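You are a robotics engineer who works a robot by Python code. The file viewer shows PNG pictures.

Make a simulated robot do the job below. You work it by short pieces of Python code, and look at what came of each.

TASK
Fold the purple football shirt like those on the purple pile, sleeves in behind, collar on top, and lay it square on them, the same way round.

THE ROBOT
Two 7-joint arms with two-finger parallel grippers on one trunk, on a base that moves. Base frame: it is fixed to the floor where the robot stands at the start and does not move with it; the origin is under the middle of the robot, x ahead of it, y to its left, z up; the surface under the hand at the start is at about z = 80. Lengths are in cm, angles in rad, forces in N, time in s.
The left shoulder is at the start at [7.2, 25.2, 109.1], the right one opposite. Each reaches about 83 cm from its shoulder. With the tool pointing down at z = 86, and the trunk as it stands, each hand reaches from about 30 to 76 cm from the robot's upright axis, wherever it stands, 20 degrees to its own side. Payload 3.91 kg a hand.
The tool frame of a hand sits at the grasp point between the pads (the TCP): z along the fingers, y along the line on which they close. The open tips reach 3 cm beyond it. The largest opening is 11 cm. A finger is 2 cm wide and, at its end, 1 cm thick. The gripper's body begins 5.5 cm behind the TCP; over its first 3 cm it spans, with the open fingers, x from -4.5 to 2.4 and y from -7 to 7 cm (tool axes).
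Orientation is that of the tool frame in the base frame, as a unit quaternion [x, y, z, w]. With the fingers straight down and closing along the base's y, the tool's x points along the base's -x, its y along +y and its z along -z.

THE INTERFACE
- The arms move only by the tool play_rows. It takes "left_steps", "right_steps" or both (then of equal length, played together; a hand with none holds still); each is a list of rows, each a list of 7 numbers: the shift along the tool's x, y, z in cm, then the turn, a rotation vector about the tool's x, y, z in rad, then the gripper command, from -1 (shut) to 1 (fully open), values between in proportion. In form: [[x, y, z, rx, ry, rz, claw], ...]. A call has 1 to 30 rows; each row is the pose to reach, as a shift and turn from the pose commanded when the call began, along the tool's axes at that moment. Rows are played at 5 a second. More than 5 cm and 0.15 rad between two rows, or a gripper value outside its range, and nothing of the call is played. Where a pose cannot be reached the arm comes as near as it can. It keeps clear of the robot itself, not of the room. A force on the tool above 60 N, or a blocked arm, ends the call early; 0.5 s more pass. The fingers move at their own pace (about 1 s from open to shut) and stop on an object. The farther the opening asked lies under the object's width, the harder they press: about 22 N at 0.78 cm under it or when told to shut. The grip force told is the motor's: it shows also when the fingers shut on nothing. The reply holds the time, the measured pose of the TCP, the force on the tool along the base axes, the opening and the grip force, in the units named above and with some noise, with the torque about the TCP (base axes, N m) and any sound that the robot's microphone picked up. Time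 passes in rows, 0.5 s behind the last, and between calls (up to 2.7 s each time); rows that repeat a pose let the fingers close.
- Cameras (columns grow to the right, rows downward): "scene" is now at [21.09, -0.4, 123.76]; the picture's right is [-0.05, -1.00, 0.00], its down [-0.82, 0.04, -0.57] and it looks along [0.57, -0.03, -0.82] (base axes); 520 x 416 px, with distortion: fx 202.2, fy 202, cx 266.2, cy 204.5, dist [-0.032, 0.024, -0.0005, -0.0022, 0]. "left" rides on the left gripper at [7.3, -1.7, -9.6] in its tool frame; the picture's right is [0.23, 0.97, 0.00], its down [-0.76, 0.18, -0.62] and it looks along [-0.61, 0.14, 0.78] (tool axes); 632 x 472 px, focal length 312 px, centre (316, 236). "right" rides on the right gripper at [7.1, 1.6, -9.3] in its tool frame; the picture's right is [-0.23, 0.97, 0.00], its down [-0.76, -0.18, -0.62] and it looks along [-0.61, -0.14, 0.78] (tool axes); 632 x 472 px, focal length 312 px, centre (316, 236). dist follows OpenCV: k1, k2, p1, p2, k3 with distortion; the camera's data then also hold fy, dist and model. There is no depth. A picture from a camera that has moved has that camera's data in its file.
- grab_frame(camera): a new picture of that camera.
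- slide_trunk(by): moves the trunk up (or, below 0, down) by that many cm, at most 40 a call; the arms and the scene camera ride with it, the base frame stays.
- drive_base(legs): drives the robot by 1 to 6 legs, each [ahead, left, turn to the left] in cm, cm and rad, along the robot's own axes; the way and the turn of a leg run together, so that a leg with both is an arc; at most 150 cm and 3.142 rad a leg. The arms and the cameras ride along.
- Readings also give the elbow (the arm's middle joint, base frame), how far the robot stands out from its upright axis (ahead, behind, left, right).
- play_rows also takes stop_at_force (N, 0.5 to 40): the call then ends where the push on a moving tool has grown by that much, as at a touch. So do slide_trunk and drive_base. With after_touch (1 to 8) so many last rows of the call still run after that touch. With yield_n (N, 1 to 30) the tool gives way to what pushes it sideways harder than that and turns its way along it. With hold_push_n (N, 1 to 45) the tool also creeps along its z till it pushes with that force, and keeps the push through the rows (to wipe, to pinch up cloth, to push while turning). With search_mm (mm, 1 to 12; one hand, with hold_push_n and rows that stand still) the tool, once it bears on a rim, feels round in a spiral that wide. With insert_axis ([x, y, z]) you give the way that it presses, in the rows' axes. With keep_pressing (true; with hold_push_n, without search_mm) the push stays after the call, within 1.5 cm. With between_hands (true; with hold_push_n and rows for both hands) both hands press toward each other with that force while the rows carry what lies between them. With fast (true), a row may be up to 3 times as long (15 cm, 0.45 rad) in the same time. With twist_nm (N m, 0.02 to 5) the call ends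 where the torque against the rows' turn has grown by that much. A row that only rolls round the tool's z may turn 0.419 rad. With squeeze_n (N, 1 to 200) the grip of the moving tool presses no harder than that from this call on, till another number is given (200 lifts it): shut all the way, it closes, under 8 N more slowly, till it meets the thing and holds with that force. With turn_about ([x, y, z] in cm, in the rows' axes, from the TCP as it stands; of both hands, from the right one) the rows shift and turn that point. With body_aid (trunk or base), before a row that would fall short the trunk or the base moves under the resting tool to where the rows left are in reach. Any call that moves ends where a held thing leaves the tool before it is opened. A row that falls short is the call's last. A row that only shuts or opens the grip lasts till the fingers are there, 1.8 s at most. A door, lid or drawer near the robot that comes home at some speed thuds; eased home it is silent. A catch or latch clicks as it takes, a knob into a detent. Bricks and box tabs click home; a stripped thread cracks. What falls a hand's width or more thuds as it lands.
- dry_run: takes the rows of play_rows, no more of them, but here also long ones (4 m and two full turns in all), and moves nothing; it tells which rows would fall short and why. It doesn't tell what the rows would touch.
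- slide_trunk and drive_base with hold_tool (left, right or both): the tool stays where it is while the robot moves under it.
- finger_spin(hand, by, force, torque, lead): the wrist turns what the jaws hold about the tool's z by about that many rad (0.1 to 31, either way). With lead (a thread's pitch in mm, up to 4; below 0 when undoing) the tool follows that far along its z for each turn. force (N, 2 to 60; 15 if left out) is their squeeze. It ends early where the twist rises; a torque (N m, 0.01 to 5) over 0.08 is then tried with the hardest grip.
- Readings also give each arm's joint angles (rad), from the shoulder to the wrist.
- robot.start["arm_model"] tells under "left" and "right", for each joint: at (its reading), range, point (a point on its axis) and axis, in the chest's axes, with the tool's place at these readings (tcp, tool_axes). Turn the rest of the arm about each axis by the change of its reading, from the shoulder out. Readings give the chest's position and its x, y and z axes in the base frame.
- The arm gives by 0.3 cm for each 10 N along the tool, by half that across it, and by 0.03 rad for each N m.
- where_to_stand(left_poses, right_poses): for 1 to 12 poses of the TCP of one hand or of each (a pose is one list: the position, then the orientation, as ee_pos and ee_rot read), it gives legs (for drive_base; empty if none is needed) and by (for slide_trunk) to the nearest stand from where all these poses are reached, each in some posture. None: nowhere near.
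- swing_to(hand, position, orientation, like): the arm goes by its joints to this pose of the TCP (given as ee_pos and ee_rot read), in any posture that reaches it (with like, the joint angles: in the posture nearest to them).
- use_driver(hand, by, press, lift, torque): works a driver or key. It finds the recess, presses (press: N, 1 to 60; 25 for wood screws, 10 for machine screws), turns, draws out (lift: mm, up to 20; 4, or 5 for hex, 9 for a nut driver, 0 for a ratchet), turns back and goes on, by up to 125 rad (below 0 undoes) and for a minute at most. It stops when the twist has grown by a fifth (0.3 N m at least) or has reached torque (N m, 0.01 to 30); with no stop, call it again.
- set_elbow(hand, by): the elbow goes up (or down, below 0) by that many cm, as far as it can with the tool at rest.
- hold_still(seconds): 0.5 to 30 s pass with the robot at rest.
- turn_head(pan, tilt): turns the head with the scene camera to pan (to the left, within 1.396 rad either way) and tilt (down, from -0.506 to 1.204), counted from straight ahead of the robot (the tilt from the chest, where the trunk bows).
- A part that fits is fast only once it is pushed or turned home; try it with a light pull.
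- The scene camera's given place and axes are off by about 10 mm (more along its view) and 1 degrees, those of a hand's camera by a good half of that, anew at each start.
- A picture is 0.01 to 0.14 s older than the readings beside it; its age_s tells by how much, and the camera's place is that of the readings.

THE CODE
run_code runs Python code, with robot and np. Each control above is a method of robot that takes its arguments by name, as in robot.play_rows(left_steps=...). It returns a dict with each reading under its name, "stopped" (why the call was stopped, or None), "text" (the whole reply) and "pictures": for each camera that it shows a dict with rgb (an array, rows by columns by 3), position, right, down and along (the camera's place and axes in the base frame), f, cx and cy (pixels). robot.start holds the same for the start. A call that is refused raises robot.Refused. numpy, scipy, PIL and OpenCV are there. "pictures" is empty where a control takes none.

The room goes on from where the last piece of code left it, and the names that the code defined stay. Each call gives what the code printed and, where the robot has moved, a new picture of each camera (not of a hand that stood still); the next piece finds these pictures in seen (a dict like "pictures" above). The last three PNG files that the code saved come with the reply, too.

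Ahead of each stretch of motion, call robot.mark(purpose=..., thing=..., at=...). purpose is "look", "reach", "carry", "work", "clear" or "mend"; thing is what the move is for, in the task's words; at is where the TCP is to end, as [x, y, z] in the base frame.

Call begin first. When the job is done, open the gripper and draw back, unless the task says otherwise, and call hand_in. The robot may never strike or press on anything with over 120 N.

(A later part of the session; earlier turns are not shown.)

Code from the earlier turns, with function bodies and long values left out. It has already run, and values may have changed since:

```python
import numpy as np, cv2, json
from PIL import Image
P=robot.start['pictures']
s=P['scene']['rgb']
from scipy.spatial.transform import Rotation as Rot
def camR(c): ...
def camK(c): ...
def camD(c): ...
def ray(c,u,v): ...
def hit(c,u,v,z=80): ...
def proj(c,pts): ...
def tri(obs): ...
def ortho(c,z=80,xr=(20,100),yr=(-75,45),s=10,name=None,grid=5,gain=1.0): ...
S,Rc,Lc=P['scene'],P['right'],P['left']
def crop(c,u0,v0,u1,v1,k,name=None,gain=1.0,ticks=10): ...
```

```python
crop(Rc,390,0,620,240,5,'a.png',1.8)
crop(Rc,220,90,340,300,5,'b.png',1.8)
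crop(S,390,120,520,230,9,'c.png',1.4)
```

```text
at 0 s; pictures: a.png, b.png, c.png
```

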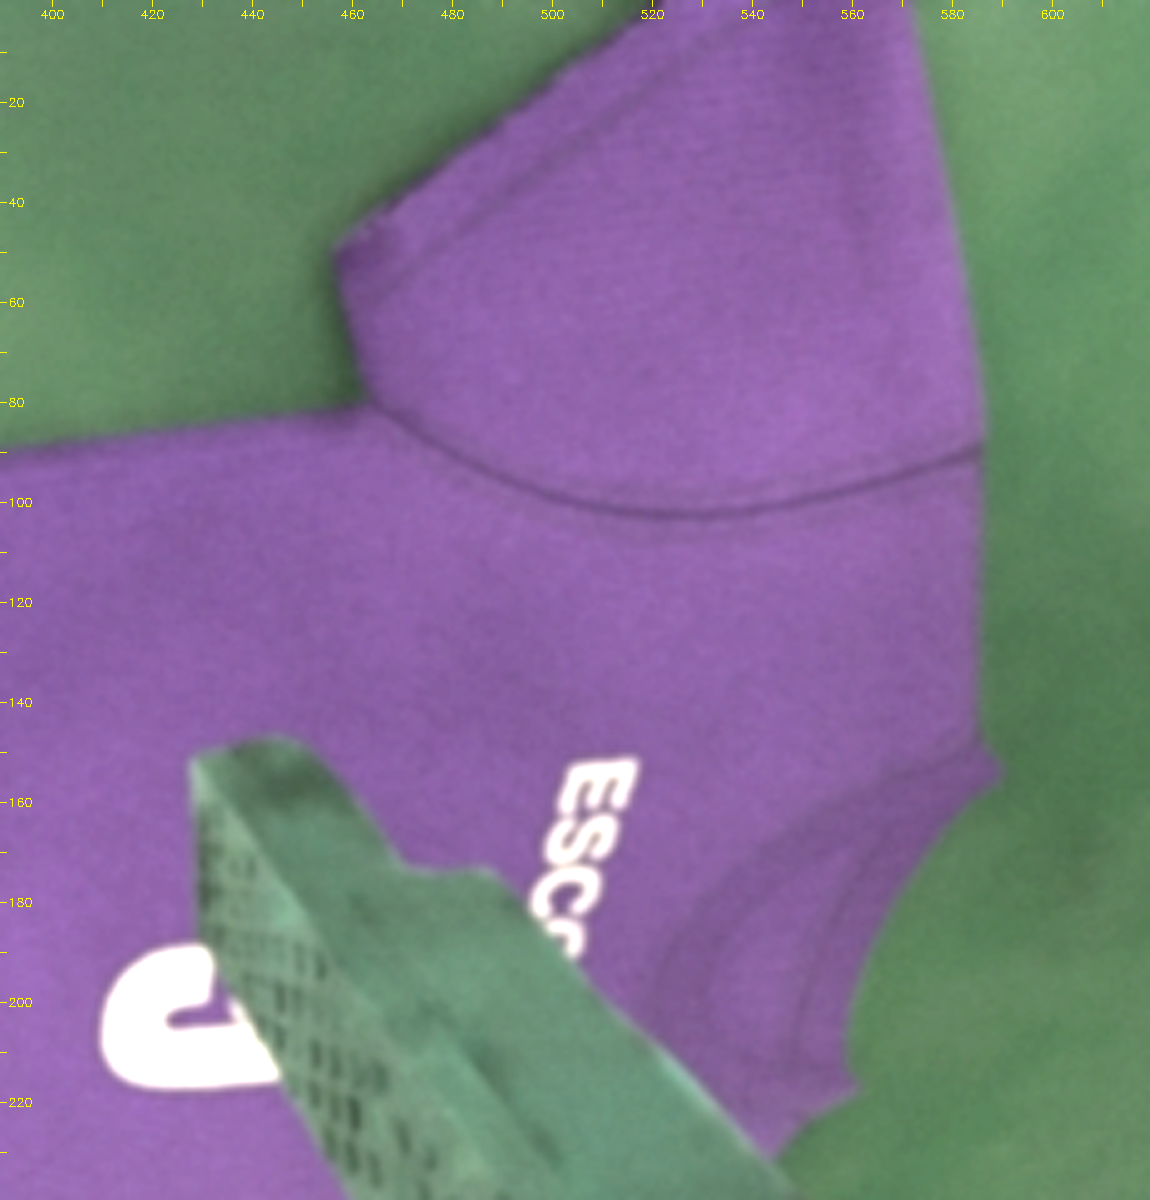

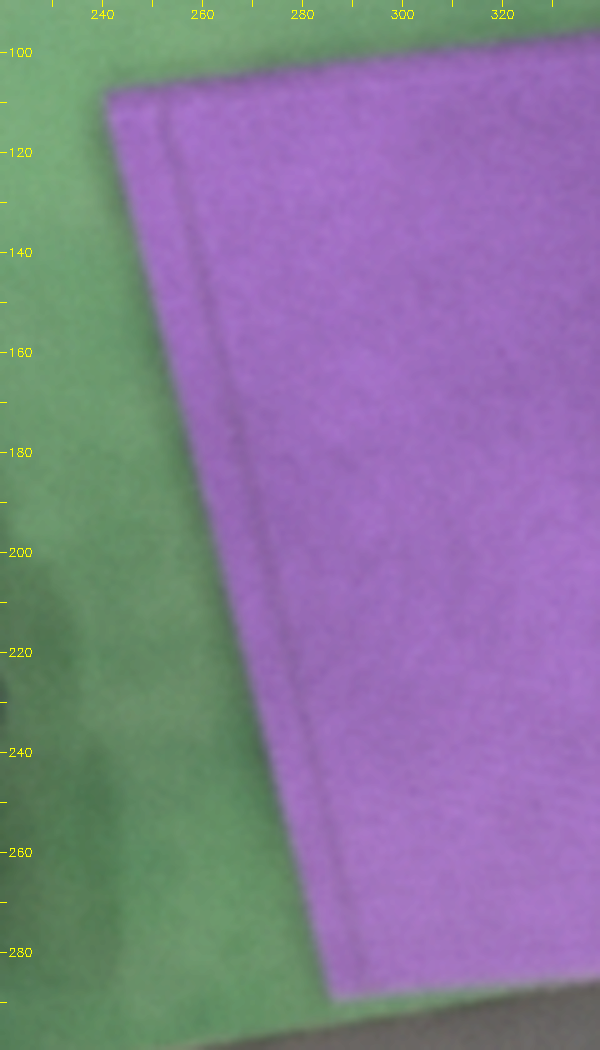

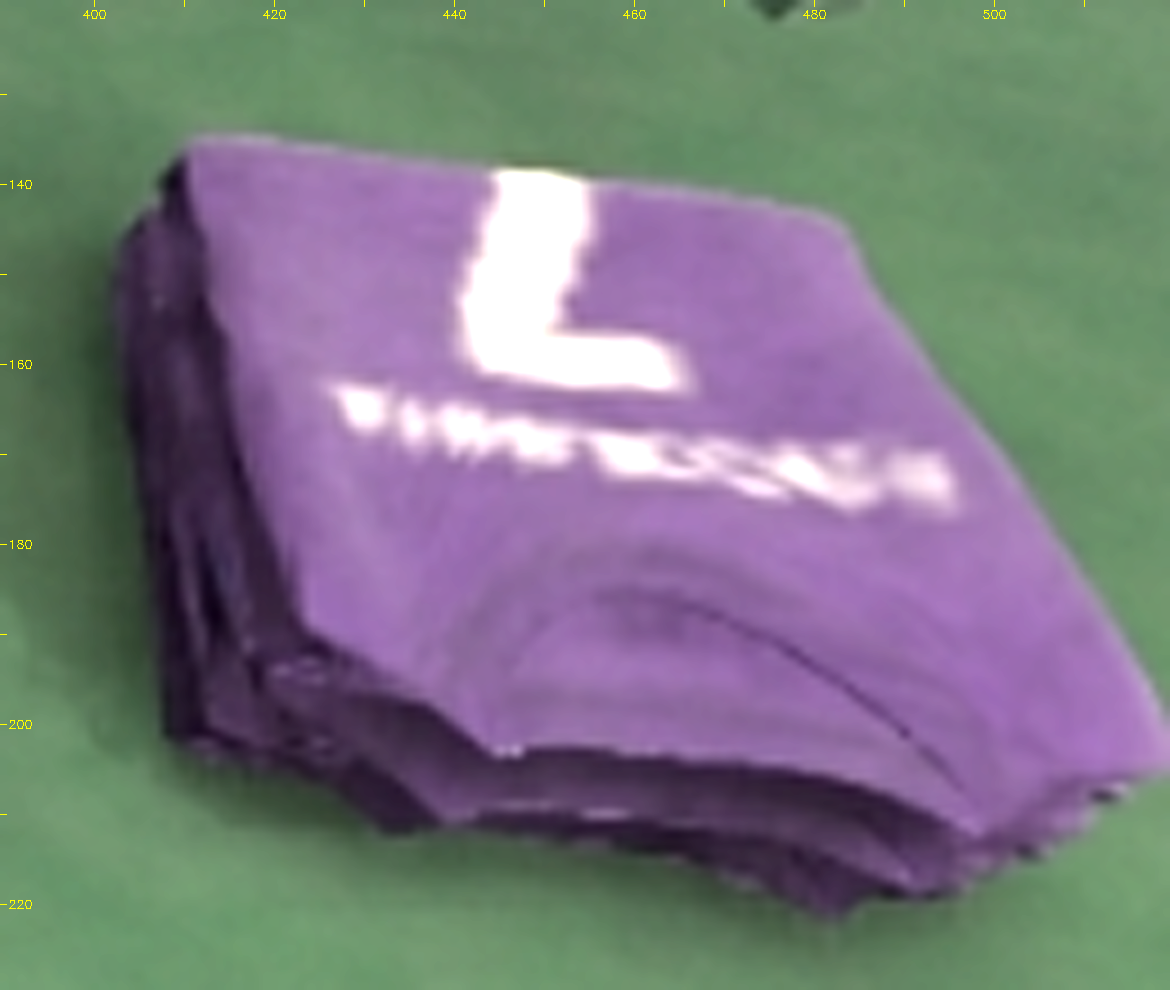

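```python
from scipy.optimize import least_squares
obs={'hemN':{'S':(379.0,229.2),'R':(240.3,107.9)},'hemF':{'S':(352.8,133.2),'R':(286.1,289.9)},
'pitN':{'S':(255.0,222.7),'R':(463.1,80.1),'L':(166.3,38.3)},
'shN':{'S':(191.5,209.0),'R':(586.5,89.5),'L':(320,130.8)},
'colN':{'S':(185.8,179.5),'R':(590.5,154.5),'L':(325.8,212)},
'colF':{'S':(196.7,151.5),'R':(561.9,217.1),'L':(297.5,271.3)},
'E':{'S':(223.2,186.3),'R':(517.1,150.9),'L':(243,171.5)},
'A':{'S':(238.7,148.5),'L':(208.3,257.5)},
'cuffN':{'S':(260,237),'R':(456.1,49.5)},
'n9':{'S':(272.8,167.8),'R':(422.7,203.5),'L':(126.3,191.5)},
'tipN':{'S':(210.8,260.8)},'tipF':{'S':(246.2,112.2)},'cuffF':{'S':(270.7,122.5)},'pitF':{'S':(265.3,129.7)},'shF':{'S':(217.8,132.3)}}
pobs={'pcolL':{'S':(444.8,203.2),'R':(143.7,170)},'pcolR':{'S':(498.5,212.2),'R':(65.5,165.8)},
'pshL':{'S':(423.4,188.6),'R':(180,191)},'p7':{'S':(466.5,162.5),'R':(117,249.5)},'pfarR':{'S':(482.3,143.8),'R':(97,287)}}
C0={'S':S,'R':Rc,'L':Lc}
def corr(c,d):
    R=camR(c); R2=R@Rot.from_rotvec(d[3:]).as_matrix(); o=dict(c)
    o['position']=np.array(c['position'])+R@d[:3]; o['right'],o['down'],o['along']=R2.T; return o
names=list(obs); pn=list(pobs)
def unpack(x):
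    D={k:x[6*i:6*i+6] for i,k in enumerate('SRL')}; z=x[18]
    pts={n:np.r_[x[19+2*i:21+2*i],z] for i,n in enumerate(names)}
    o=19+2*len(names)
    pts.update({n:x[o+3*i:o+3*i+3] for i,n in enumerate(pn)})
    return D,z,pts
def res(x):
    D,z,pts=unpack(x); C={k:corr(C0[k],D[k]) for k in D}; r=[]
    for n,o in {**obs,**pobs}.items():
        for k,uv in o.items(): r+=list((proj(C[k],pts[n])[0]-uv)/(0.7 if n in obs else 1.5))
    r+=list(D['S']/[.7,.7,1.2,.012,.012,.012])+list(D['R']/[.5,.5,.7,.008,.008,.008])+list(D['L']/[.5,.5,.7,.008,.008,.008])+[(z-80.3)/0.6]
    return np.array(r)
x0=np.r_[np.zeros(18),80.3,np.concatenate([hit(S,*obs[n]['S'])[:2] for n in names]),np.concatenate([hit(S,*pobs[n]['S'],86) for n in pn])]
sol=least_squares(res,x0); D,z0,pts=unpack(sol.x)
np.set_printoptions(precision=2,suppress=True,linewidth=160)
print(sol.cost,z0); [print(k,D[k][:3],np.degrees(D[k][3:])) for k in D]
for n in pts: print(n,pts[n])
print(res(sol.x))
for a,b in [('hemN','hemF'),('pitN','pitF'),('colN','colF'),('tipN','tipF'),('shN','shF'),('pcolL','pcolR'),('colN','hemN'),('colF','hemF')]: print(a,b,np.linalg.norm(pts[a]-pts[b]))
Sx=corr(S,D['S']);Rx=corr(Rc,D['R']);Lx=corr(Lc,D['L'])
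ortho(Sx,z0,name='a.png',s=12,gain=1.3)
zp=np.mean([pts[n][2] for n in pn])
Image.fromarray(np.hstack([ortho(c,zp,(35,75),(-70,-30),18,gain=g) for c,g in((Sx,1.3),(Rx,1.7))])).save('b.png'); print(zp)
```

```text
9.037853611266069 79.88095775356933
S [-0.73  0.15  2.22] [-0.52 -0.32  0.45]
R [ 0.15  0.18 -1.24] [0.02 0.24 0.35]
L [-0.56 -0.05 -0.18] [ 0.25  0.01 -0.46]
hemN [ 42.38 -26.75  79.88]
hemF [ 78.05 -31.19  79.88]
pitN [45.84  2.15 79.88]
shN [50.73 17.77 79.88]
colN [60.67 20.96 79.88]
colF [71.9  19.54 79.88]
E [57.49 10.23 79.88]
A [72.31  6.55 79.88]
cuffN [42.11  1.08 79.88]
n9 [63.52 -3.46 79.88]
tipN [37.13 11.64 79.88]
tipF [92.52  4.3  79.88]
cuffF [85.53 -4.28 79.88]
pitF [81.54 -2.18 79.88]
shF [81.17 13.78 79.88]
pcolL [ 45.94 -41.36  84.21]
pcolR [ 42.87 -51.06  84.38]
pshL [ 49.6  -37.54  85.26]
p7 [ 56.86 -52.3   85.46]
pfarR [ 64.31 -61.96  84.68]
[ 0.06  0.06  0.04  0.03 -0.22 -0.25 -0.16 -0.13 -0.46  0.09  0.7  -0.03 -0.7   0.1   0.16 -0.41  0.01 -0.09  0.07 -0.06 -0.21 -0.3   0.23  0.02 -0.28 -0.14
 -0.18  0.28  0.05  0.27 -0.07 -0.13  0.73  0.07 -0.43 -0.17  0.62  0.15  0.07  0.65 -0.03  0.27 -0.36 -0.15 -0.2  -0.08  0.2   0.12 -0.29  0.32  0.38 -0.23
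  0.   -0.   -0.   -0.    0.   -0.   -0.    0.   -0.   -0.   -0.12 -0.11 -0.09 -0.05 -0.2  -0.17 -0.16 -0.07 -0.12 -0.13 -0.09 -0.06  0.23  0.23  0.18  0.11
  0.28  0.29  0.22  0.14 -1.05  0.22  1.85 -0.76 -0.47  0.65  0.29  0.37 -1.77  0.04  0.53  0.76 -1.11 -0.1  -0.25  0.56  0.01 -1.01 -0.7 ]
hemN hemF 35.940714749547574
pitN pitF 35.96235833786955
colN colF 11.316460680982688
tipN tipF 55.87326020718725
shN shF 30.69672700046147
pcolL pcolR 10.175907163053678
colN hemN 51.100740495258194
colF hemF 51.10090534333357
84.79914806087454
at 0 s; pictures: a.png, b.png
```

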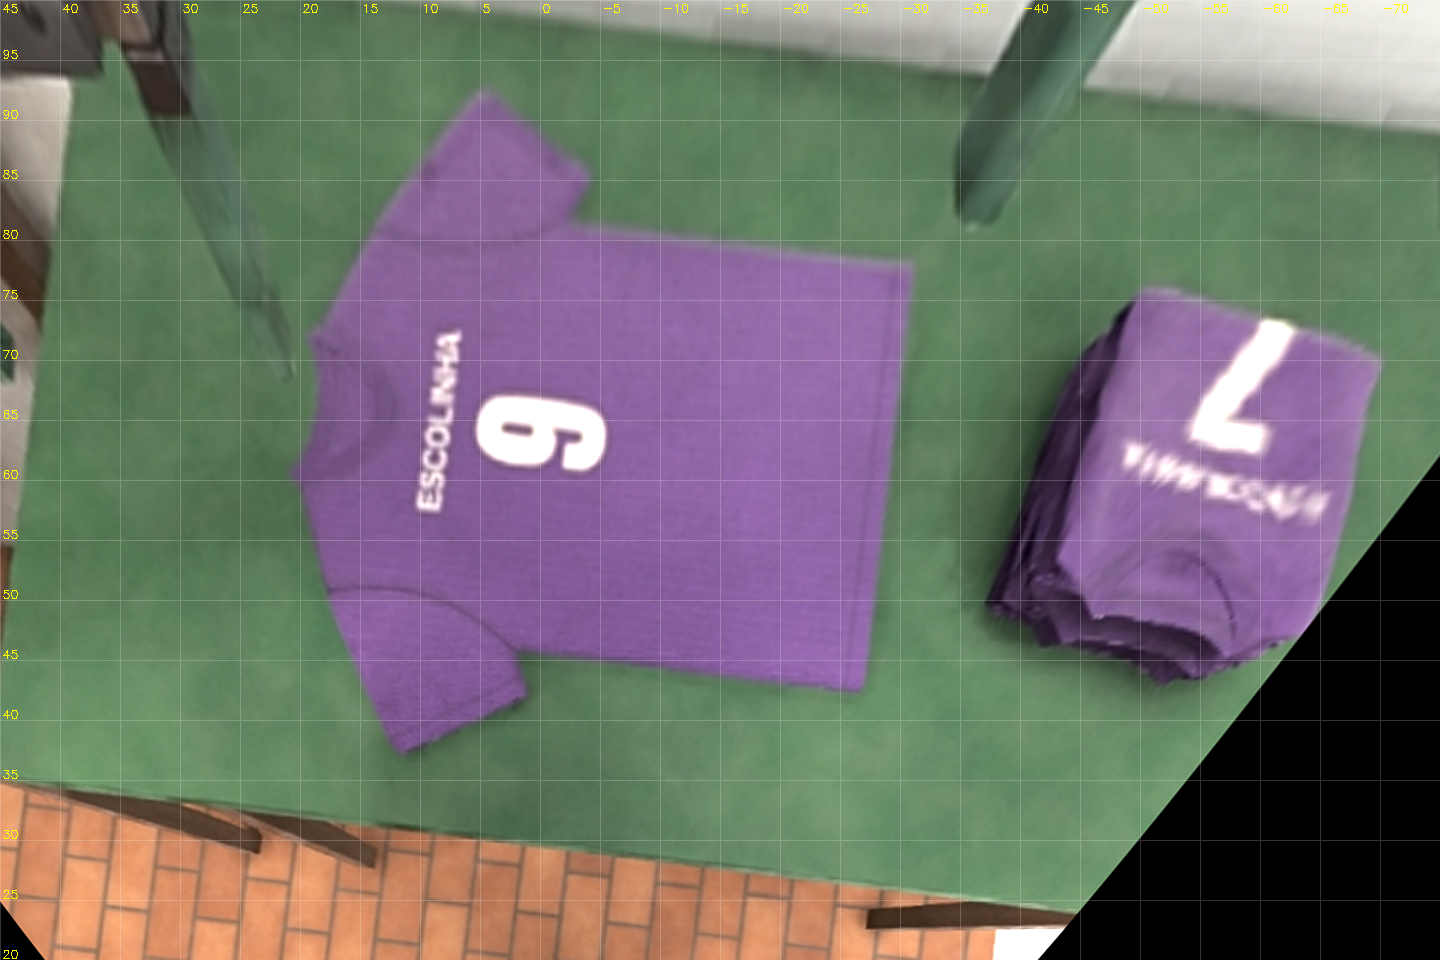

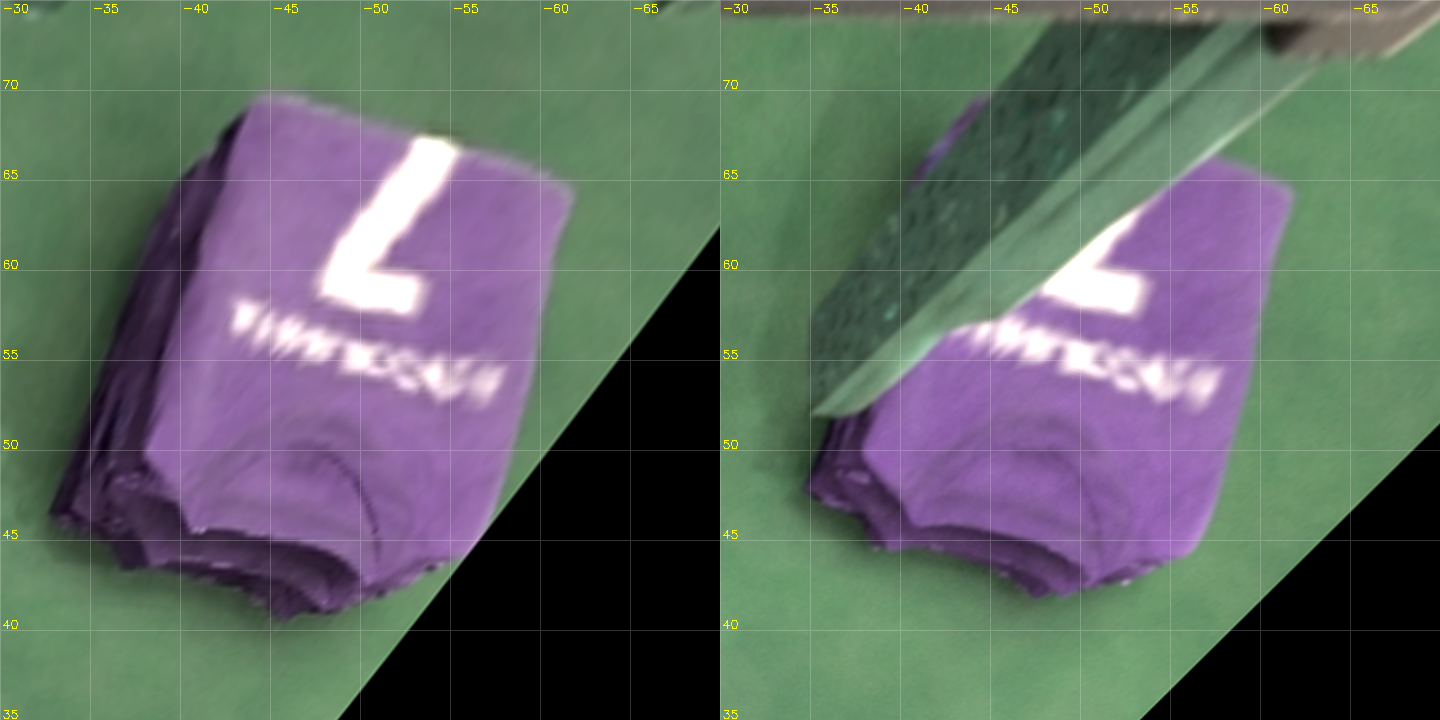

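```python
from scipy.spatial.transform import Slerp
O=(pts['hemN']+pts['hemF'])/2; ax=(pts['colN']+pts['colF'])/2-O; es=ax/np.linalg.norm(ax); ew=np.array([es[1],-es[0],0]); Z=np.array([0,0,1.])
for n in names: print(n,round((pts[n]-O)@es,1),round((pts[n]-O)@ew,1))
def Rxz(x,z):
    z=np.array(z,float);z/=np.linalg.norm(z);x=np.array(x,float);x=x-z*(x@z);x/=np.linalg.norm(x)
    return Rot.from_matrix(np.stack([x,np.cross(z,x),z],1))
def pose7(p,R): return list(map(float,np.r_[p,R.as_quat()]))
gL=O+45.2*es+9.5*ew; gR=O+2.2*es+9.5*ew; gL[2]=gR[2]=82.8
print(gL,gR)
RL=Rxz(es,-Z); RR=Rxz(-es,-Z)
r=robot.where_to_stand(left_poses=[pose7(gL,RL)],right_poses=[pose7(gR,RR)]); print(r['text'])
cmd={h:(np.array(robot.start[h+'_ee_pos']),Rot.from_quat(robot.start[h+'_ee_rot'])) for h in('left','right')}
def rel(h,p,R,g,base=None):
    p0,R0=base or cmd[h]
    return list(map(float,np.r_[R0.inv().apply(np.array(p)-p0),(R0.inv()*R).as_rotvec(),g]))
r=robot.dry_run(left_steps=[rel('left',gL,RL,0)],right_steps=[rel('right',gR,RR,0)]); print(r['text'])
```

```text
hemN 0.0 -18.0
hemF -0.0 18.0
pitN 29.1 -18.1
shN 45.2 -15.1
colN 49.6 -5.7
colF 49.6 5.7
E 38.6 -7.5
A 36.7 7.7
cuffN 27.6 -21.7
n9 25.7 0.2
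tipN 37.5 -27.9
tipF 37.0 28.0
cuffF 27.6 22.1
pitF 29.2 17.9
shF 45.0 15.6
[75.18 14.72 82.8 ] [ 69.91 -27.95  82.8 ]
legs: [[15.0, -7.5, 0.0]]
by: -10.0
left hand would fall short: row 1 (row 1: the arm is stretched; short by 5.7 cm and 0.262 rad; no clear posture reaches the last pose from here; it does with the base 10.0 cm ahead and 0.0 to the left; with body_aid the robot looks for a place from which the rows are in reach)
right hand would fall short: row 1 (row 1: joint 7 at its end (1 is at the shoulder); short by 20.7 cm and 0.698 rad; another posture of the arm reaches the last pose; with body_aid the robot looks for a place from which the rows are in reach)
at 0 s; pictures: scene
```

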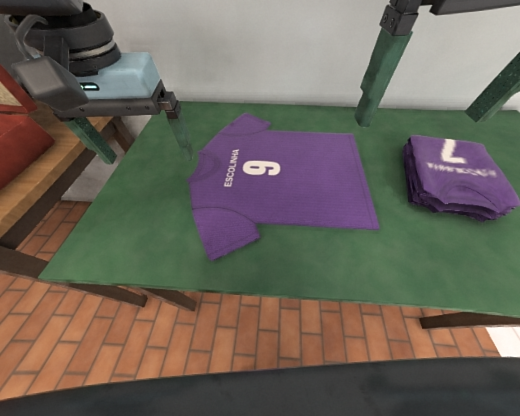

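```python
AM=robot.start['arm_model']
def rod(a,t):
    K=np.array([[0,-a[2],a[1]],[a[2],0,-a[0]],[-a[1],a[0],0]]); return np.eye(3)+np.sin(t)*K+(1-np.cos(t))*K@K
def fk(h,q,ch):
    m=AM[h]; R=np.eye(3); t=np.zeros(3); P_=[];A_=[]
    for i in range(7):
        a=np.array(m['axis'][i]);a=a/np.linalg.norm(a);p=np.array(m['point'][i])
        P_.append(R@p+t);A_.append(R@a)
        Ri=rod(a,q[i]-m['at'][i]); t=R@(p-Ri@p)+t; R=R@Ri
    cp,cR=ch
    T=cR@R@np.array(m['tool_axes']).T
    return cR@(R@m['tcp']+t)+cp,T,np.array(P_)@cR.T+cp,np.array(A_)@cR.T
def chest(r): return np.array(r['chest position']),np.array(r['chest axes']).T
ch0=chest(robot.start)
for h in AM:
    p,T,P_,A_=fk(h,robot.start[h+'_joint angles'],ch0); print(p,Rot.from_matrix(T).as_quat(),P_[3],P_[5])
def ik(h,p,R,q0,ch,it=60):
    q=np.array(q0,float); lim=np.array(AM[h]['range']); mid=lim.mean(1); hw=(lim[:,1]-lim[:,0])/2; Rm=R.as_matrix()
    for k in range(it):
        pp,T,P_,A_=fk(h,q,ch)
        e=np.r_[(p-pp)/30,Rot.from_matrix(Rm@T.T).as_rotvec()]
        J=np.vstack([np.cross(A_,pp-P_).T/30,A_.T])
        Jp=J.T@np.linalg.inv(J@J.T+1e-3*np.eye(6))
        u=(q-mid)/hw; g=-np.sign(u)*np.clip(abs(u)-0.8,0,1)*0.6
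        dq=Jp@e+((np.eye(7)-Jp@J)@g if k<it-10 else 0)
        q=np.clip(q+dq*min(1,0.3/(abs(dq).max()+1e-9)),lim[:,0],lim[:,1])
        if np.linalg.norm(e)<1e-3 and np.linalg.norm(dq)<2e-3: break
    pp,T,P_,A_=fk(h,q,ch)
    return q,np.linalg.norm(p-pp),np.linalg.norm(Rot.from_matrix(Rm@T.T).as_rotvec()),P_[3]
def follow(h,way,q0,ch,n=6,verbose=True):
    q=np.array(q0); p,T,_,_=fk(h,q,ch); R=Rot.from_matrix(T)
    for name,p1,R1 in way:
        sl=Slerp([0,1],Rot.concatenate([R,R1])); worst=0
        for t in np.linspace(0,1,n+1)[1:]:
            q,ep,er,el=ik(h,p+(np.array(p1)-p)*t,sl(t),q,ch,30); worst=max(worst,ep+er*20)
        p,R=np.array(p1,float),R1
        if verbose: print(h[0],name.ljust(8),q,'err %.1f %.2f worst %.1f'%(ep,er,worst),'elbow',el.round(0))
    return q
def tilt(d,a): return -Z*np.cos(a)+np.array(d)*np.sin(a)
def chm(dx,dy,th=0,dz=0):
    Rz=rod(Z,th); return Rz@ch0[0]+[dx,dy,dz],Rz@ch0[1]
for sg in(1,-1):
  for h,g in(('left',gL),('right',gR)):
    print('camera side',sg)
    x=sg*es
    way=[('grasp',g,Rxz(x,-Z)),('hang',g+40*Z-4*ew,Rxz(x,tilt(ew,.6))),('lay',g-30*ew,Rxz(x,tilt(ew,.7)))]
    follow(h,way,robot.start[h+'_joint angles'],chm(9,0))
```

```text
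[ 46.64  17.12 103.39] [ 0.  1. -0. -0.] [ 33.13  44.48 117.7 ] [ 46.67  17.15 122.39]
[ 40.28 -16.26 112.9 ] [ 0.  1.  0. -0.] [ 29.78 -44.34 124.64] [ 40.43 -16.3  131.9 ]
camera side 1
l grasp    [ 2.03  0.25 -1.7   0.89  1.61 -1.42 -1.05] err 0.0 0.00 worst 0.0 elbow [ 49.  31. 106.]
l hang     [ 2.59  0.47 -1.41  1.34  1.5  -1.61 -0.81] err 0.0 0.00 worst 0.0 elbow [ 43.  38. 124.]
l lay      [ 1.88  0.93 -1.97  2.51  0.3  -1.54  0.17] err 5.8 0.15 worst 8.8 elbow [ 38.  50. 103.]
camera side 1
r grasp    [ 2.2   0.65 -1.97  1.32 -1.41  1.26 -0.81] err 0.0 0.00 worst 0.0 elbow [ 44. -43. 111.]
r hang     [ 2.66  0.78 -1.44  1.6  -1.64  1.72 -0.66] err 0.0 0.00 worst 0.0 elbow [ 38. -46. 123.]
r lay      [ 2.07  1.06 -2.34  2.51 -2.86  1.7   0.47] err 12.0 0.37 worst 19.4 elbow [ 34. -53. 106.]
camera side -1
l grasp    [ 2.07  0.24 -1.79  0.89  1.69 -1.37  2.09] err 0.0 0.00 worst 0.0 elbow [ 49.  30. 107.]
l hang     [ 2.6   0.47 -1.43  1.34  1.51 -1.6   2.33] err 0.0 0.00 worst 0.0 elbow [ 43.  38. 124.]
l lay      [ 0.8   0.8  -0.84  2.51  0.16 -1.71  2.6 ] err 5.4 0.15 worst 8.5 elbow [25. 48. 86.]
camera side -1
r grasp    [ 2.04  0.68 -1.69  1.32 -1.58  1.4  -3.  ] err 0.0 0.94 worst 18.8 elbow [ 44. -44. 107.]
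r hang     [ 2.73  0.78 -1.55  1.6  -1.59  1.67 -3.  ] err 0.0 0.79 worst 17.0 elbow [ 37. -47. 124.]
r lay      [ 2.22  0.97 -2.49  2.51 -2.86  1.67 -2.55] err 12.1 0.36 worst 19.4 elbow [ 37. -52. 109.]
at 0 s; pictures: none, as the robot has not moved
```

```python
for n,uv in {'leg L1':(145,305),'leg L2':(194,309),'leg R':(422,324)}.items(): print(n,hit(Sx,*uv,0))
for uv in [(39,277),(260,294),(519,315)]: print('edge',hit(Sx,*uv,79.7))
X=np.array([1.,0,0]);Y=np.array([0,1.,0])
def V(*a): return np.array(a,float)
for b in [(8,-3),(9,-4)]:
  ch=chm(*b); print('base',b)
  wl=[('pinch',gL,Rxz(es,-Z)),('hang',V(78,15.5,122),Rxz(Y,tilt(X,.5))),('lay',V(41,15.5,84),Rxz(Y,tilt(X,.15))),
      ('sleeve',V(75,7,82.8),Rxz(Y,-Z)),('over',V(59,7,97),Rxz(Y,tilt(X,.1))),('rel',V(44,7,84),Rxz(Y,tilt(X,.3))),
      ('hem',V(42,-27,82.8),Rxz(-X,-Z)),('top',V(42,-5,103),Rxz(-X,-Z)),('rel',V(42,15,85),Rxz(-X,-Z))]
  wr=[('pinch',gR,Rxz(es,-Z)),('hang',V(78,-27.5,122),Rxz(Y,tilt(X,.5))),('lay',V(41,-27.5,84),Rxz(Y,tilt(X,.15))),
      ('corner',V(66,-27.5,82.8),Rxz(Y,-Z)),('over',V(59,-27.5,89),Rxz(Y,tilt(X,.1))),('rel',V(52,-27.5,84),Rxz(Y,tilt(X,.3))),
      ('hem',V(56,-27,82.8),Rxz(X,-Z)),('top',V(56,-5,103),Rxz(X,-Z)),('rel',V(56,15,85),Rxz(X,-Z))]
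  ql=follow('left',wl,robot.start['left_joint angles'],ch); qr=follow('right',wr,robot.start['right_joint angles'],ch)
ef=V(np.cos(-.29),np.sin(-.29),0); el=V(-ef[1],ef[0],0); pc=V(46.5,-46.8,0)
ch=chm(2,-38)
for h,q,sg in(('left',ql,1),('right',qr,-1)):
    follow(h,[('mid',V(52,-38+sg*5,112)-sg*5*X,Rxz(sg*V(-1,1,0),-Z)),('hang',pc+sg*7*el+21*ef+111*Z,Rxz(sg*el,tilt(ef,.3))),('place',pc+sg*7*el+89*Z,Rxz(sg*el,tilt(ef,.7)))],q,ch)
```

```text
leg L1 [42.3  67.04 -0.  ]
leg L2 [38.9  39.75  0.  ]
leg R [ 25.19 -80.3    0.  ]
edge [35.84 46.19 79.7 ]
edge [30.01  1.44 79.7 ]
edge [ 24.25 -45.14  79.7 ]
base (8, -3)
l pinch    [ 2.03  0.28 -1.7   0.84  1.62 -1.42 -1.13] err 0.0 0.00 worst 0.0 elbow [ 48.  28. 106.]
l hang     [ 2.59  0.26 -1.52  0.76  1.53 -1.59 -1.07] err 0.0 0.00 worst 0.0 elbow [ 44.  28. 125.]
l lay      [ 2.08  0.88 -1.83  2.51  1.18 -1.45  0.13] err 1.0 0.03 worst 1.6 elbow [ 39.  46. 108.]
l sleeve   [ 2.02  0.09 -1.7   0.71  1.62 -1.42 -0.95] err 0.0 0.00 worst 0.0 elbow [ 49.  22. 106.]
l over     [ 2.31  0.5  -1.63  1.78  1.66 -1.54 -0.3 ] err 0.0 0.00 worst 0.0 elbow [ 45.  35. 115.]
l rel      [ 2.14  0.52 -1.88  2.41  1.09 -1.46  0.39] err 0.0 0.00 worst 0.0 elbow [ 46.  36. 109.]
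l hem      [ 1.84 -0.4  -1.58  1.2   1.32 -1.59  1.68] err 4.9 0.08 worst 6.6 elbow [ 44.   6. 102.]
l top      [ 2.41  0.19 -1.44  1.98  1.92 -1.62  1.82] err 0.0 0.00 worst 0.0 elbow [ 47.  25. 120.]
l rel      [ 2.1   0.86 -1.77  2.42  1.42 -1.44  1.58] err 0.0 0.00 worst 0.0 elbow [ 39.  45. 109.]
r pinch    [ 2.19  0.56 -1.96  1.27 -1.39  1.27 -0.79] err 0.0 0.00 worst 0.0 elbow [ 45. -44. 111.]
r hang     [ 2.62  0.37 -1.62  0.8  -1.53  1.56 -1.14] err 0.0 0.00 worst 0.0 elbow [ 43. -38. 125.]
r lay      [ 2.15  1.13 -1.91  2.51 -1.97  1.38 -0.08] err 2.2 0.06 worst 3.5 elbow [ 32. -57. 109.]
r corner   [ 2.12  0.68 -1.82  1.48 -1.53  1.33 -0.77] err 0.0 0.00 worst 0.0 elbow [ 43. -47. 109.]
r over     [ 2.26  0.87 -1.81  1.91 -1.6   1.38 -0.54] err 0.0 0.00 worst 0.0 elbow [ 39. -52. 112.]
r rel      [ 2.18  1.03 -1.91  2.29 -2.02  1.27 -0.21] err 0.0 0.00 worst 0.0 elbow [ 35. -55. 110.]
r hem      [ 2.06  0.88 -1.74  1.93 -1.67  1.39  1.06] err 0.0 0.00 worst 0.0 elbow [ 39. -52. 108.]
r top      [ 2.43  0.27 -1.59  1.61 -1.26  1.62  1.35] err 0.0 0.00 worst 0.0 elbow [ 46. -34. 120.]
r rel      [ 2.06 -0.36 -1.69  0.95 -1.55  1.46  1.31] err 0.0 0.00 worst 0.0 elbow [ 45. -14. 107.]
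base (9, -4)
l pinch    [ 2.03  0.34 -1.7   0.94  1.61 -1.41 -1.09] err 0.0 0.00 worst 0.0 elbow [ 48.  29. 107.]
l hang     [ 2.59  0.32 -1.51  0.86  1.52 -1.61 -1.03] err 0.0 0.00 worst 0.0 elbow [ 45.  29. 124.]
l lay      [ 2.07  0.93 -1.83  2.51  1.17 -1.46  0.13] err 2.5 0.07 worst 3.9 elbow [ 38.  46. 108.]
l sleeve   [ 2.03  0.16 -1.7   0.84  1.61 -1.42 -0.9 ] err 0.0 0.00 worst 0.0 elbow [ 49.  24. 106.]
l over     [ 2.31  0.54 -1.62  1.83  1.66 -1.55 -0.28] err 0.0 0.00 worst 0.0 elbow [ 46.  36. 115.]
l rel      [ 2.12  0.55 -1.87  2.46  1.07 -1.48  0.4 ] err 0.0 0.00 worst 0.0 elbow [ 46.  36. 109.]
l hem      [ 1.84 -0.4  -1.58  1.27  1.32 -1.6   1.73] err 3.1 0.05 worst 4.2 elbow [ 45.   5. 101.]
l top      [ 2.41  0.21 -1.43  2.03  1.93 -1.62  1.85] err 0.0 0.00 worst 0.0 elbow [ 48.  25. 120.]
l rel      [ 2.09  0.9  -1.77  2.47  1.4  -1.45  1.58] err 0.0 0.00 worst 0.0 elbow [ 39.  45. 108.]
r pinch    [ 2.2   0.57 -1.97  1.32 -1.4   1.26 -0.74] err 0.0 0.00 worst 0.0 elbow [ 46. -45. 111.]
r hang     [ 2.62  0.4  -1.59  0.88 -1.55  1.57 -1.08] err 0.0 0.00 worst 0.0 elbow [ 44. -39. 125.]
r lay      [ 2.14  1.1  -1.91  2.51 -1.98  1.4  -0.02] err 3.4 0.09 worst 5.2 elbow [ 34. -58. 109.]
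r corner   [ 2.12  0.68 -1.82  1.53 -1.55  1.34 -0.73] err 0.0 0.00 worst 0.0 elbow [ 44. -48. 109.]
r over     [ 2.25  0.87 -1.8   1.95 -1.61  1.38 -0.49] err 0.0 0.00 worst 0.0 elbow [ 40. -53. 112.]
r rel      [ 2.17  1.01 -1.9   2.33 -2.04  1.29 -0.16] err 0.0 0.00 worst 0.0 elbow [ 36. -56. 109.]
r hem      [ 2.05  0.87 -1.73  1.97 -1.68  1.4   1.11] err 0.0 0.00 worst 0.0 elbow [ 40. -53. 107.]
r top      [ 2.42  0.25 -1.58  1.63 -1.25  1.62  1.38] err 0.0 0.00 worst 0.0 elbow [ 48. -35. 120.]
r rel      [ 2.05 -0.38 -1.68  0.95 -1.56  1.47  1.33] err 0.0 0.00 worst 0.0 elbow [ 46. -14. 107.]
l mid      [ 2.63  0.35 -1.58  1.64  2.08 -1.7   0.54] err 0.0 0.00 worst 0.0 elbow [ 37.  -4. 125.]
l hang     [ 2.46 -0.4  -1.65  0.03  1.76 -1.58 -1.32] err 5.5 0.09 worst 7.3 elbow [ 37. -29. 119.]
l place    [ 1.69 -0.4  -1.63  0.03  1.72 -1.68 -3.  ] err 20.0 1.86 worst 57.2 elbow [ 36. -29.  97.]
r mid      [ 2.63  0.2  -1.75  1.2  -1.06  1.7   1.77] err 0.0 0.00 worst 0.0 elbow [ 38. -67. 125.]
r hang     [ 2.59  0.53 -1.75  1.33 -1.44  1.6   2.63] err 0.0 0.00 worst 0.0 elbow [ 36. -77. 123.]
r place    [ 1.36  0.52 -1.08  2.46 -2.79  2.01  3.  ] err 3.6 0.20 worst 7.6 elbow [ 32. -77.  90.]
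at 0 s; pictures: none, as the robot has not moved
```

```python
from scipy.interpolate import CubicSpline, PchipInterpolator
last=robot.start
def st(r,show=True):
    global last; last=r
    if show:
        print('t',r['t'],'stopped',r['stopped'],'base',r['robot x, y, heading'],'chest',r['chest position'])
        for h in('left','right'): print(' ',h,V(*r[h+'_ee_pos']),'F',r[h+'_contact_force'],'gap',r[h+'_finger_gap'],'gf',r[h+'_gripper_force'],'q',V(*r[h+'_joint angles']))
    return r
def cur(h): return V(*last[h+'_ee_pos']),Rot.from_quat(last[h+'_ee_rot'])
G={'left':11.,'right':11.}
def gc(o): return float(np.clip(o/5.5-1,-1,1))
def path(h,way,n,ts=None,ease=True):
    """way: list of (p,R,opening); returns n absolute samples"""
    p0,R0=cur(h); ps=np.array([p0]+[w[0] for w in way]); Rs=Rot.concatenate([R0]+[w[1] for w in way]); gs=[G[h]]+[w[2] for w in way]
    if ts is None:
        d=np.linalg.norm(np.diff(ps,axis=0),axis=1)+1e-3; ts=np.r_[0,np.cumsum(d)]/d.sum()
    else: ts=np.r_[0,ts]
    u=np.arange(1,n+1)/n
    if ease: u=0.45*u+0.55*(0.5-0.5*np.cos(np.pi*u))
    u=np.clip(u,0,1); f=PchipInterpolator(ts,ps); sl=Slerp(ts,Rs)
    return [(f(t),sl(min(t,ts[-1])),np.interp(t,ts,gs)) for t in u]
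def rows(h,samples): return [rel(h,p,R,gc(g),cur(h)) for p,R,g in samples]
def chk(rw):
    a=np.vstack([np.zeros(7),rw]); dp=np.linalg.norm(np.diff(a[:,:3],axis=0),axis=1).max()
    Rr=Rot.from_rotvec(a[:,3:6]); dr=(Rr[:-1].inv()*Rr[1:]).magnitude().max(); return round(dp,2),round(dr,3)
def play(L=None,R=None,dry=False,show=True,**kw):
    a={}
    if L: a['left_steps']=rows('left',L)
    if R: a['right_steps']=rows('right',R)
    if dry:
        print({k:chk(v) for k,v in a.items()}); t=robot.dry_run(**a)['text']; print(t); return t
    r=robot.play_rows(**a,**kw)
    if L: G['left']=L[-1][2]
    if R: G['right']=R[-1][2]
    return st(r,show)
gL=O+44.9*es+9.8*ew; gR=O+2.0*es+9.8*ew; gL[2]=gR[2]=86.0
robot.mark(purpose='reach',thing='purple football shirt',at=list(map(float,gL)))
r=st(robot.drive_base(legs=[[8,-3,0]])); print(r['text'])
Rp=Rxz(es,-Z)
pl=path('left',[(gL+V(-7,0,7),Slerp([0,1],Rot.concatenate([cur('left')[1],Rp]))(0.7),7),(gL,Rp,5)],17,ts=[.65,1])
pr=path('right',[(gR+V(-5,2,9),Slerp([0,1],Rot.concatenate([cur('right')[1],Rp]))(0.7),7),(gR,Rp,5)],17,ts=[.65,1])
t=play(pl,pr,dry=True)
```

```text
t 1.4 stopped None base [7.65, -3.29, -0.001] chest [13.43, -3.04, 110.12]
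  left [ 54.56  13.98 103.4 ] F [0.3, 0.0, 0.1] gap 11.0 gf 0.1 q [ 2.42  0.7  -1.56  1.89  1.87 -1.7   1.2 ]
  right [ 48.16 -19.39 112.86] F [0.4, -0.2, 0.2] gap 11.0 gf 0.1 q [ 2.71  0.7  -1.57  1.94 -0.99  1.76 -1.84]
t: 1.4
left_ee_pos: [54.56, 13.98, 103.4]
left_ee_rot: [0.003, 1.0, -0.001, -0.001]
left_contact_force: [0.3, 0.0, 0.1]
left_moment: [0.01, 0.06, 0.0]
left_finger_gap: 11.0
left_gripper_force: 0.1
left_joint angles: [2.421, 0.705, -1.564, 1.89, 1.873, -1.695, 1.203]
left_elbow: [40.99, 41.42, 117.69]
right_ee_pos: [48.16, -19.39, 112.86]
right_ee_rot: [0.004, 1.0, 0.002, -0.004]
right_contact_force: [0.4, -0.2, 0.2]
right_moment: [0.0, 0.03, 0.0]
right_finger_gap: 11.0
right_gripper_force: 0.1
right_joint angles: [2.705, 0.7, -1.573, 1.937, -0.986, 1.756, -1.843]
right_elbow: [37.5, -47.4, 124.61]
trunk travel left (down, up): [-35.5, 15.9]
robot x, y, heading: [7.65, -3.29, -0.001]
stands out: [52.0, 30.0, 51.0, 51.0]
chest position: [13.43, -3.04, 110.12]
chest axes: [[0.8621, -0.0012, -0.5068], [0.0016, 1.0, 0.0003], [0.5068, -0.0011, 0.8621]]
head pan, tilt: [-0.049, 0.963]
{'left_steps': (np.float64(2.09), np.float64(0.14)), 'right_steps': (np.float64(2.87), np.float64(0.14))}
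every row is in reach
at 1 s; pictures: scene, right, left
```

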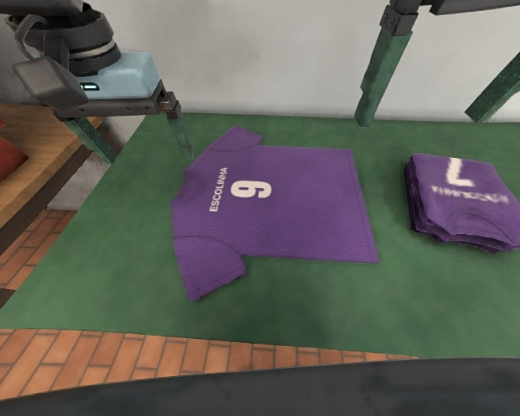

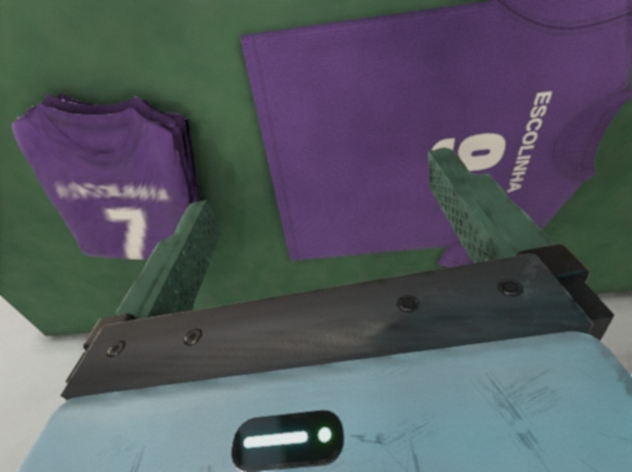

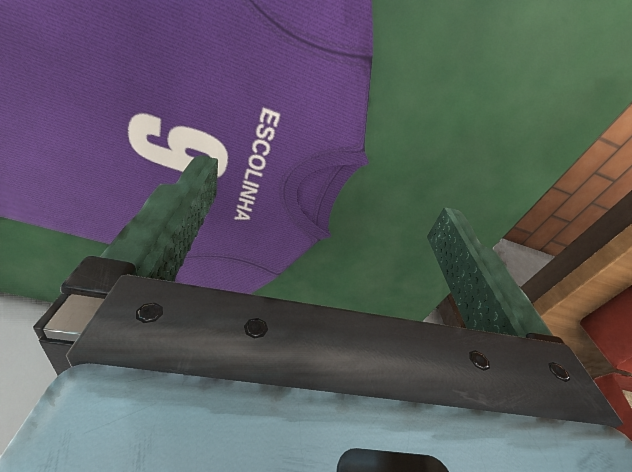

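```python
P1=dict(seen)
r=play(pl,pr)
KEY={'scene':'S','left':'L','right':'R'}
def cam(n,src=None):
    c=(src[n] if src else robot.grab_frame(camera=n)['pictures'][n]); return corr(c,D[KEY[n]])
def mark_pts(c,ps,name=None,k=2,gain=1.4):
    im=np.clip(cv2.resize(c['rgb'],None,fx=k,fy=k,interpolation=cv2.INTER_CUBIC)*gain,0,255).astype(np.uint8)
    for u,v in proj(c,ps):
        if abs(u)<5000 and abs(v)<5000: cv2.circle(im,(int((u+.5)*k),int((v+.5)*k)),4,(255,255,0),1)
    if name: Image.fromarray(im).save(name)
    return im
P2={n:robot.grab_frame(camera=n)['pictures'][n] for n in KEY}
for n,f in(('left','a.png'),('right','b.png'),('scene','c.png')):
    mark_pts(cam(n,P2),[pts[k] for k in names]+[np.r_[g[:2],z0] for g in(gL,gR)],f)
```

```text
t 5.3 stopped None base [7.68, -3.3, -0.001] chest [13.36, -3.03, 110.06]
  left [75.34 14.46 86.02] F [-0.2, -0.1, 0.2] gap 5.0 gf 0.1 q [ 2.05  0.28 -1.6   0.84  1.57 -1.5  -1.12]
  right [ 70.1  -28.19  86.05] F [-0.2, 0.0, 0.4] gap 5.0 gf 0.1 q [ 2.25  0.57 -1.96  1.26 -1.36  1.32 -0.81]
at 5 s; pictures: scene, right, left, a.png, b.png, c.png
```

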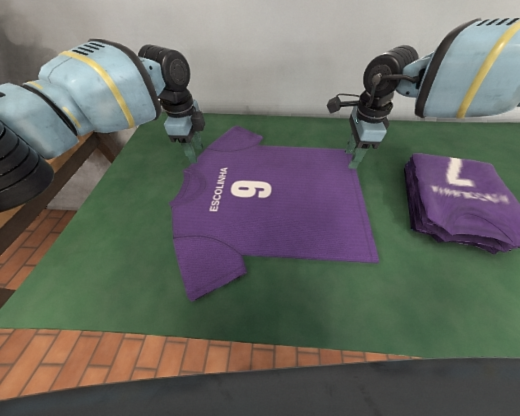

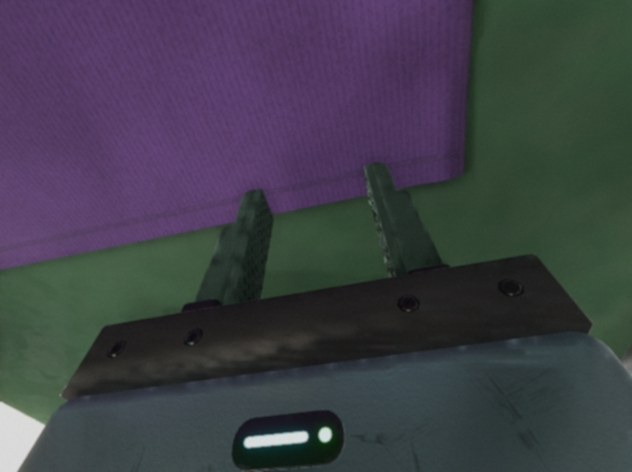

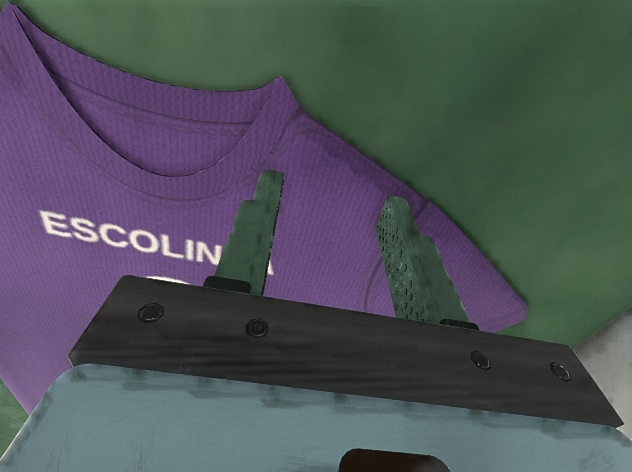

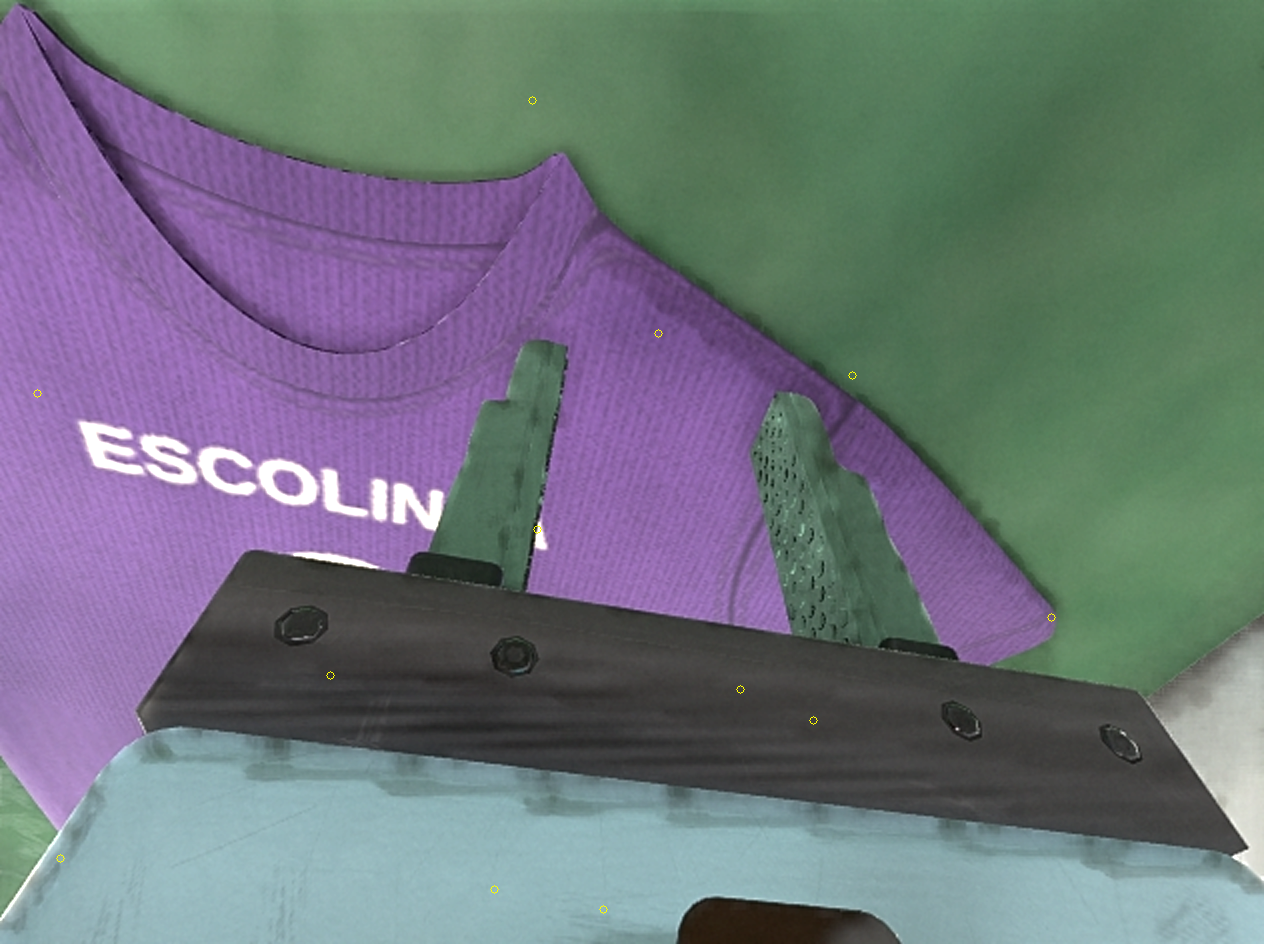

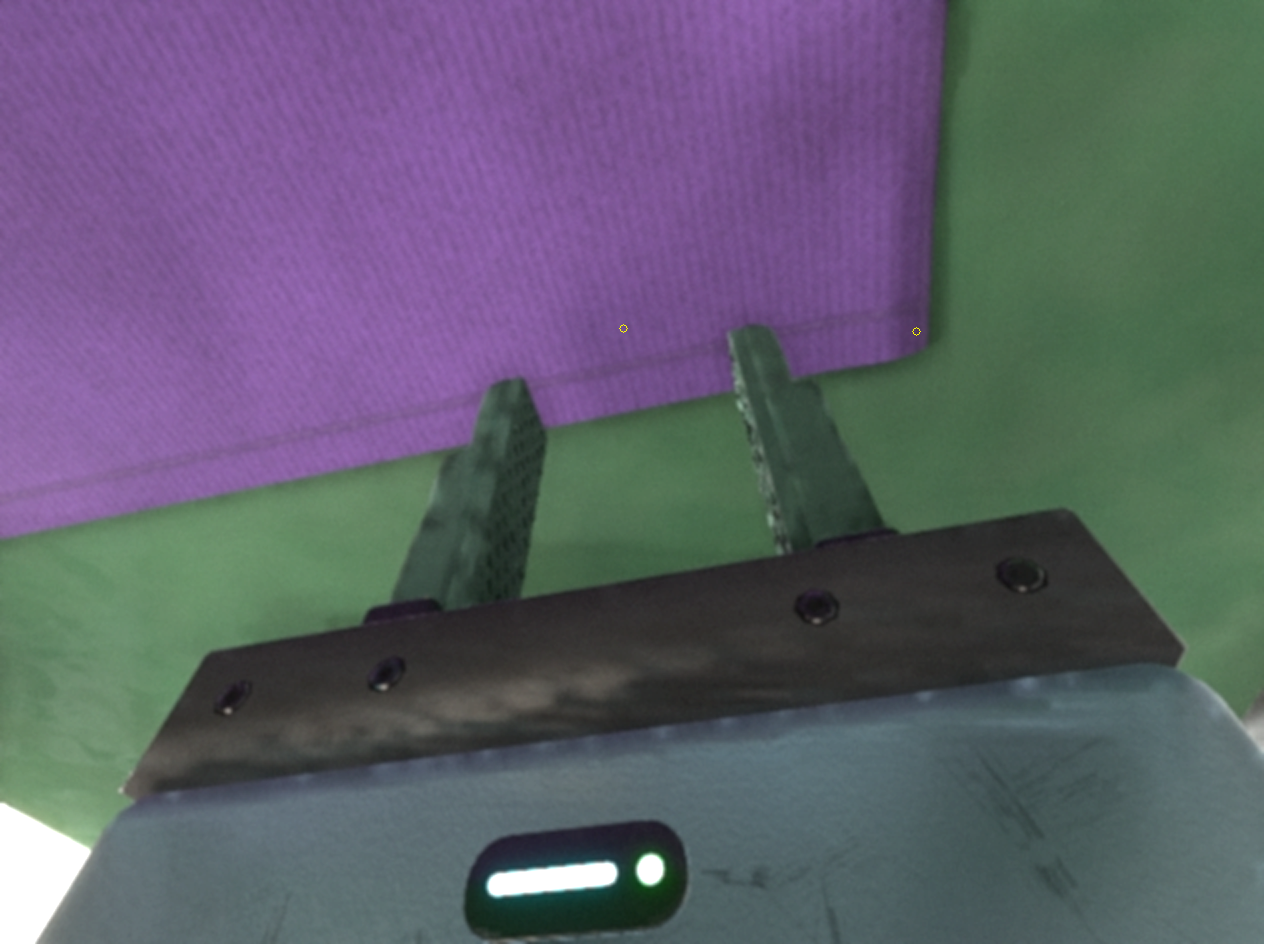

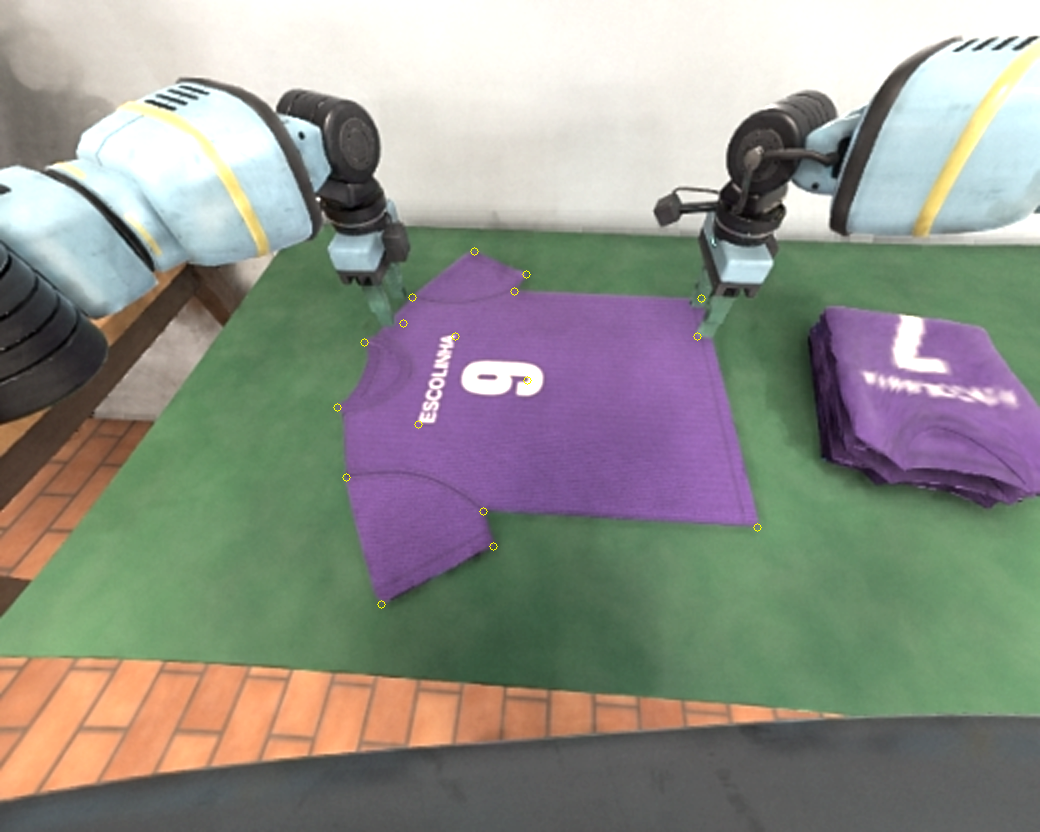

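```python
crop(P1['right'],0,0,632,290,2,'a.png',1.8)
crop(P1['left'],100,0,400,300,4,'b.png',1.4)
crop(P2['scene'],160,115,400,310,6,'c.png',1.3)
```

```text
at 5 s; pictures: a.png, b.png, c.png
```

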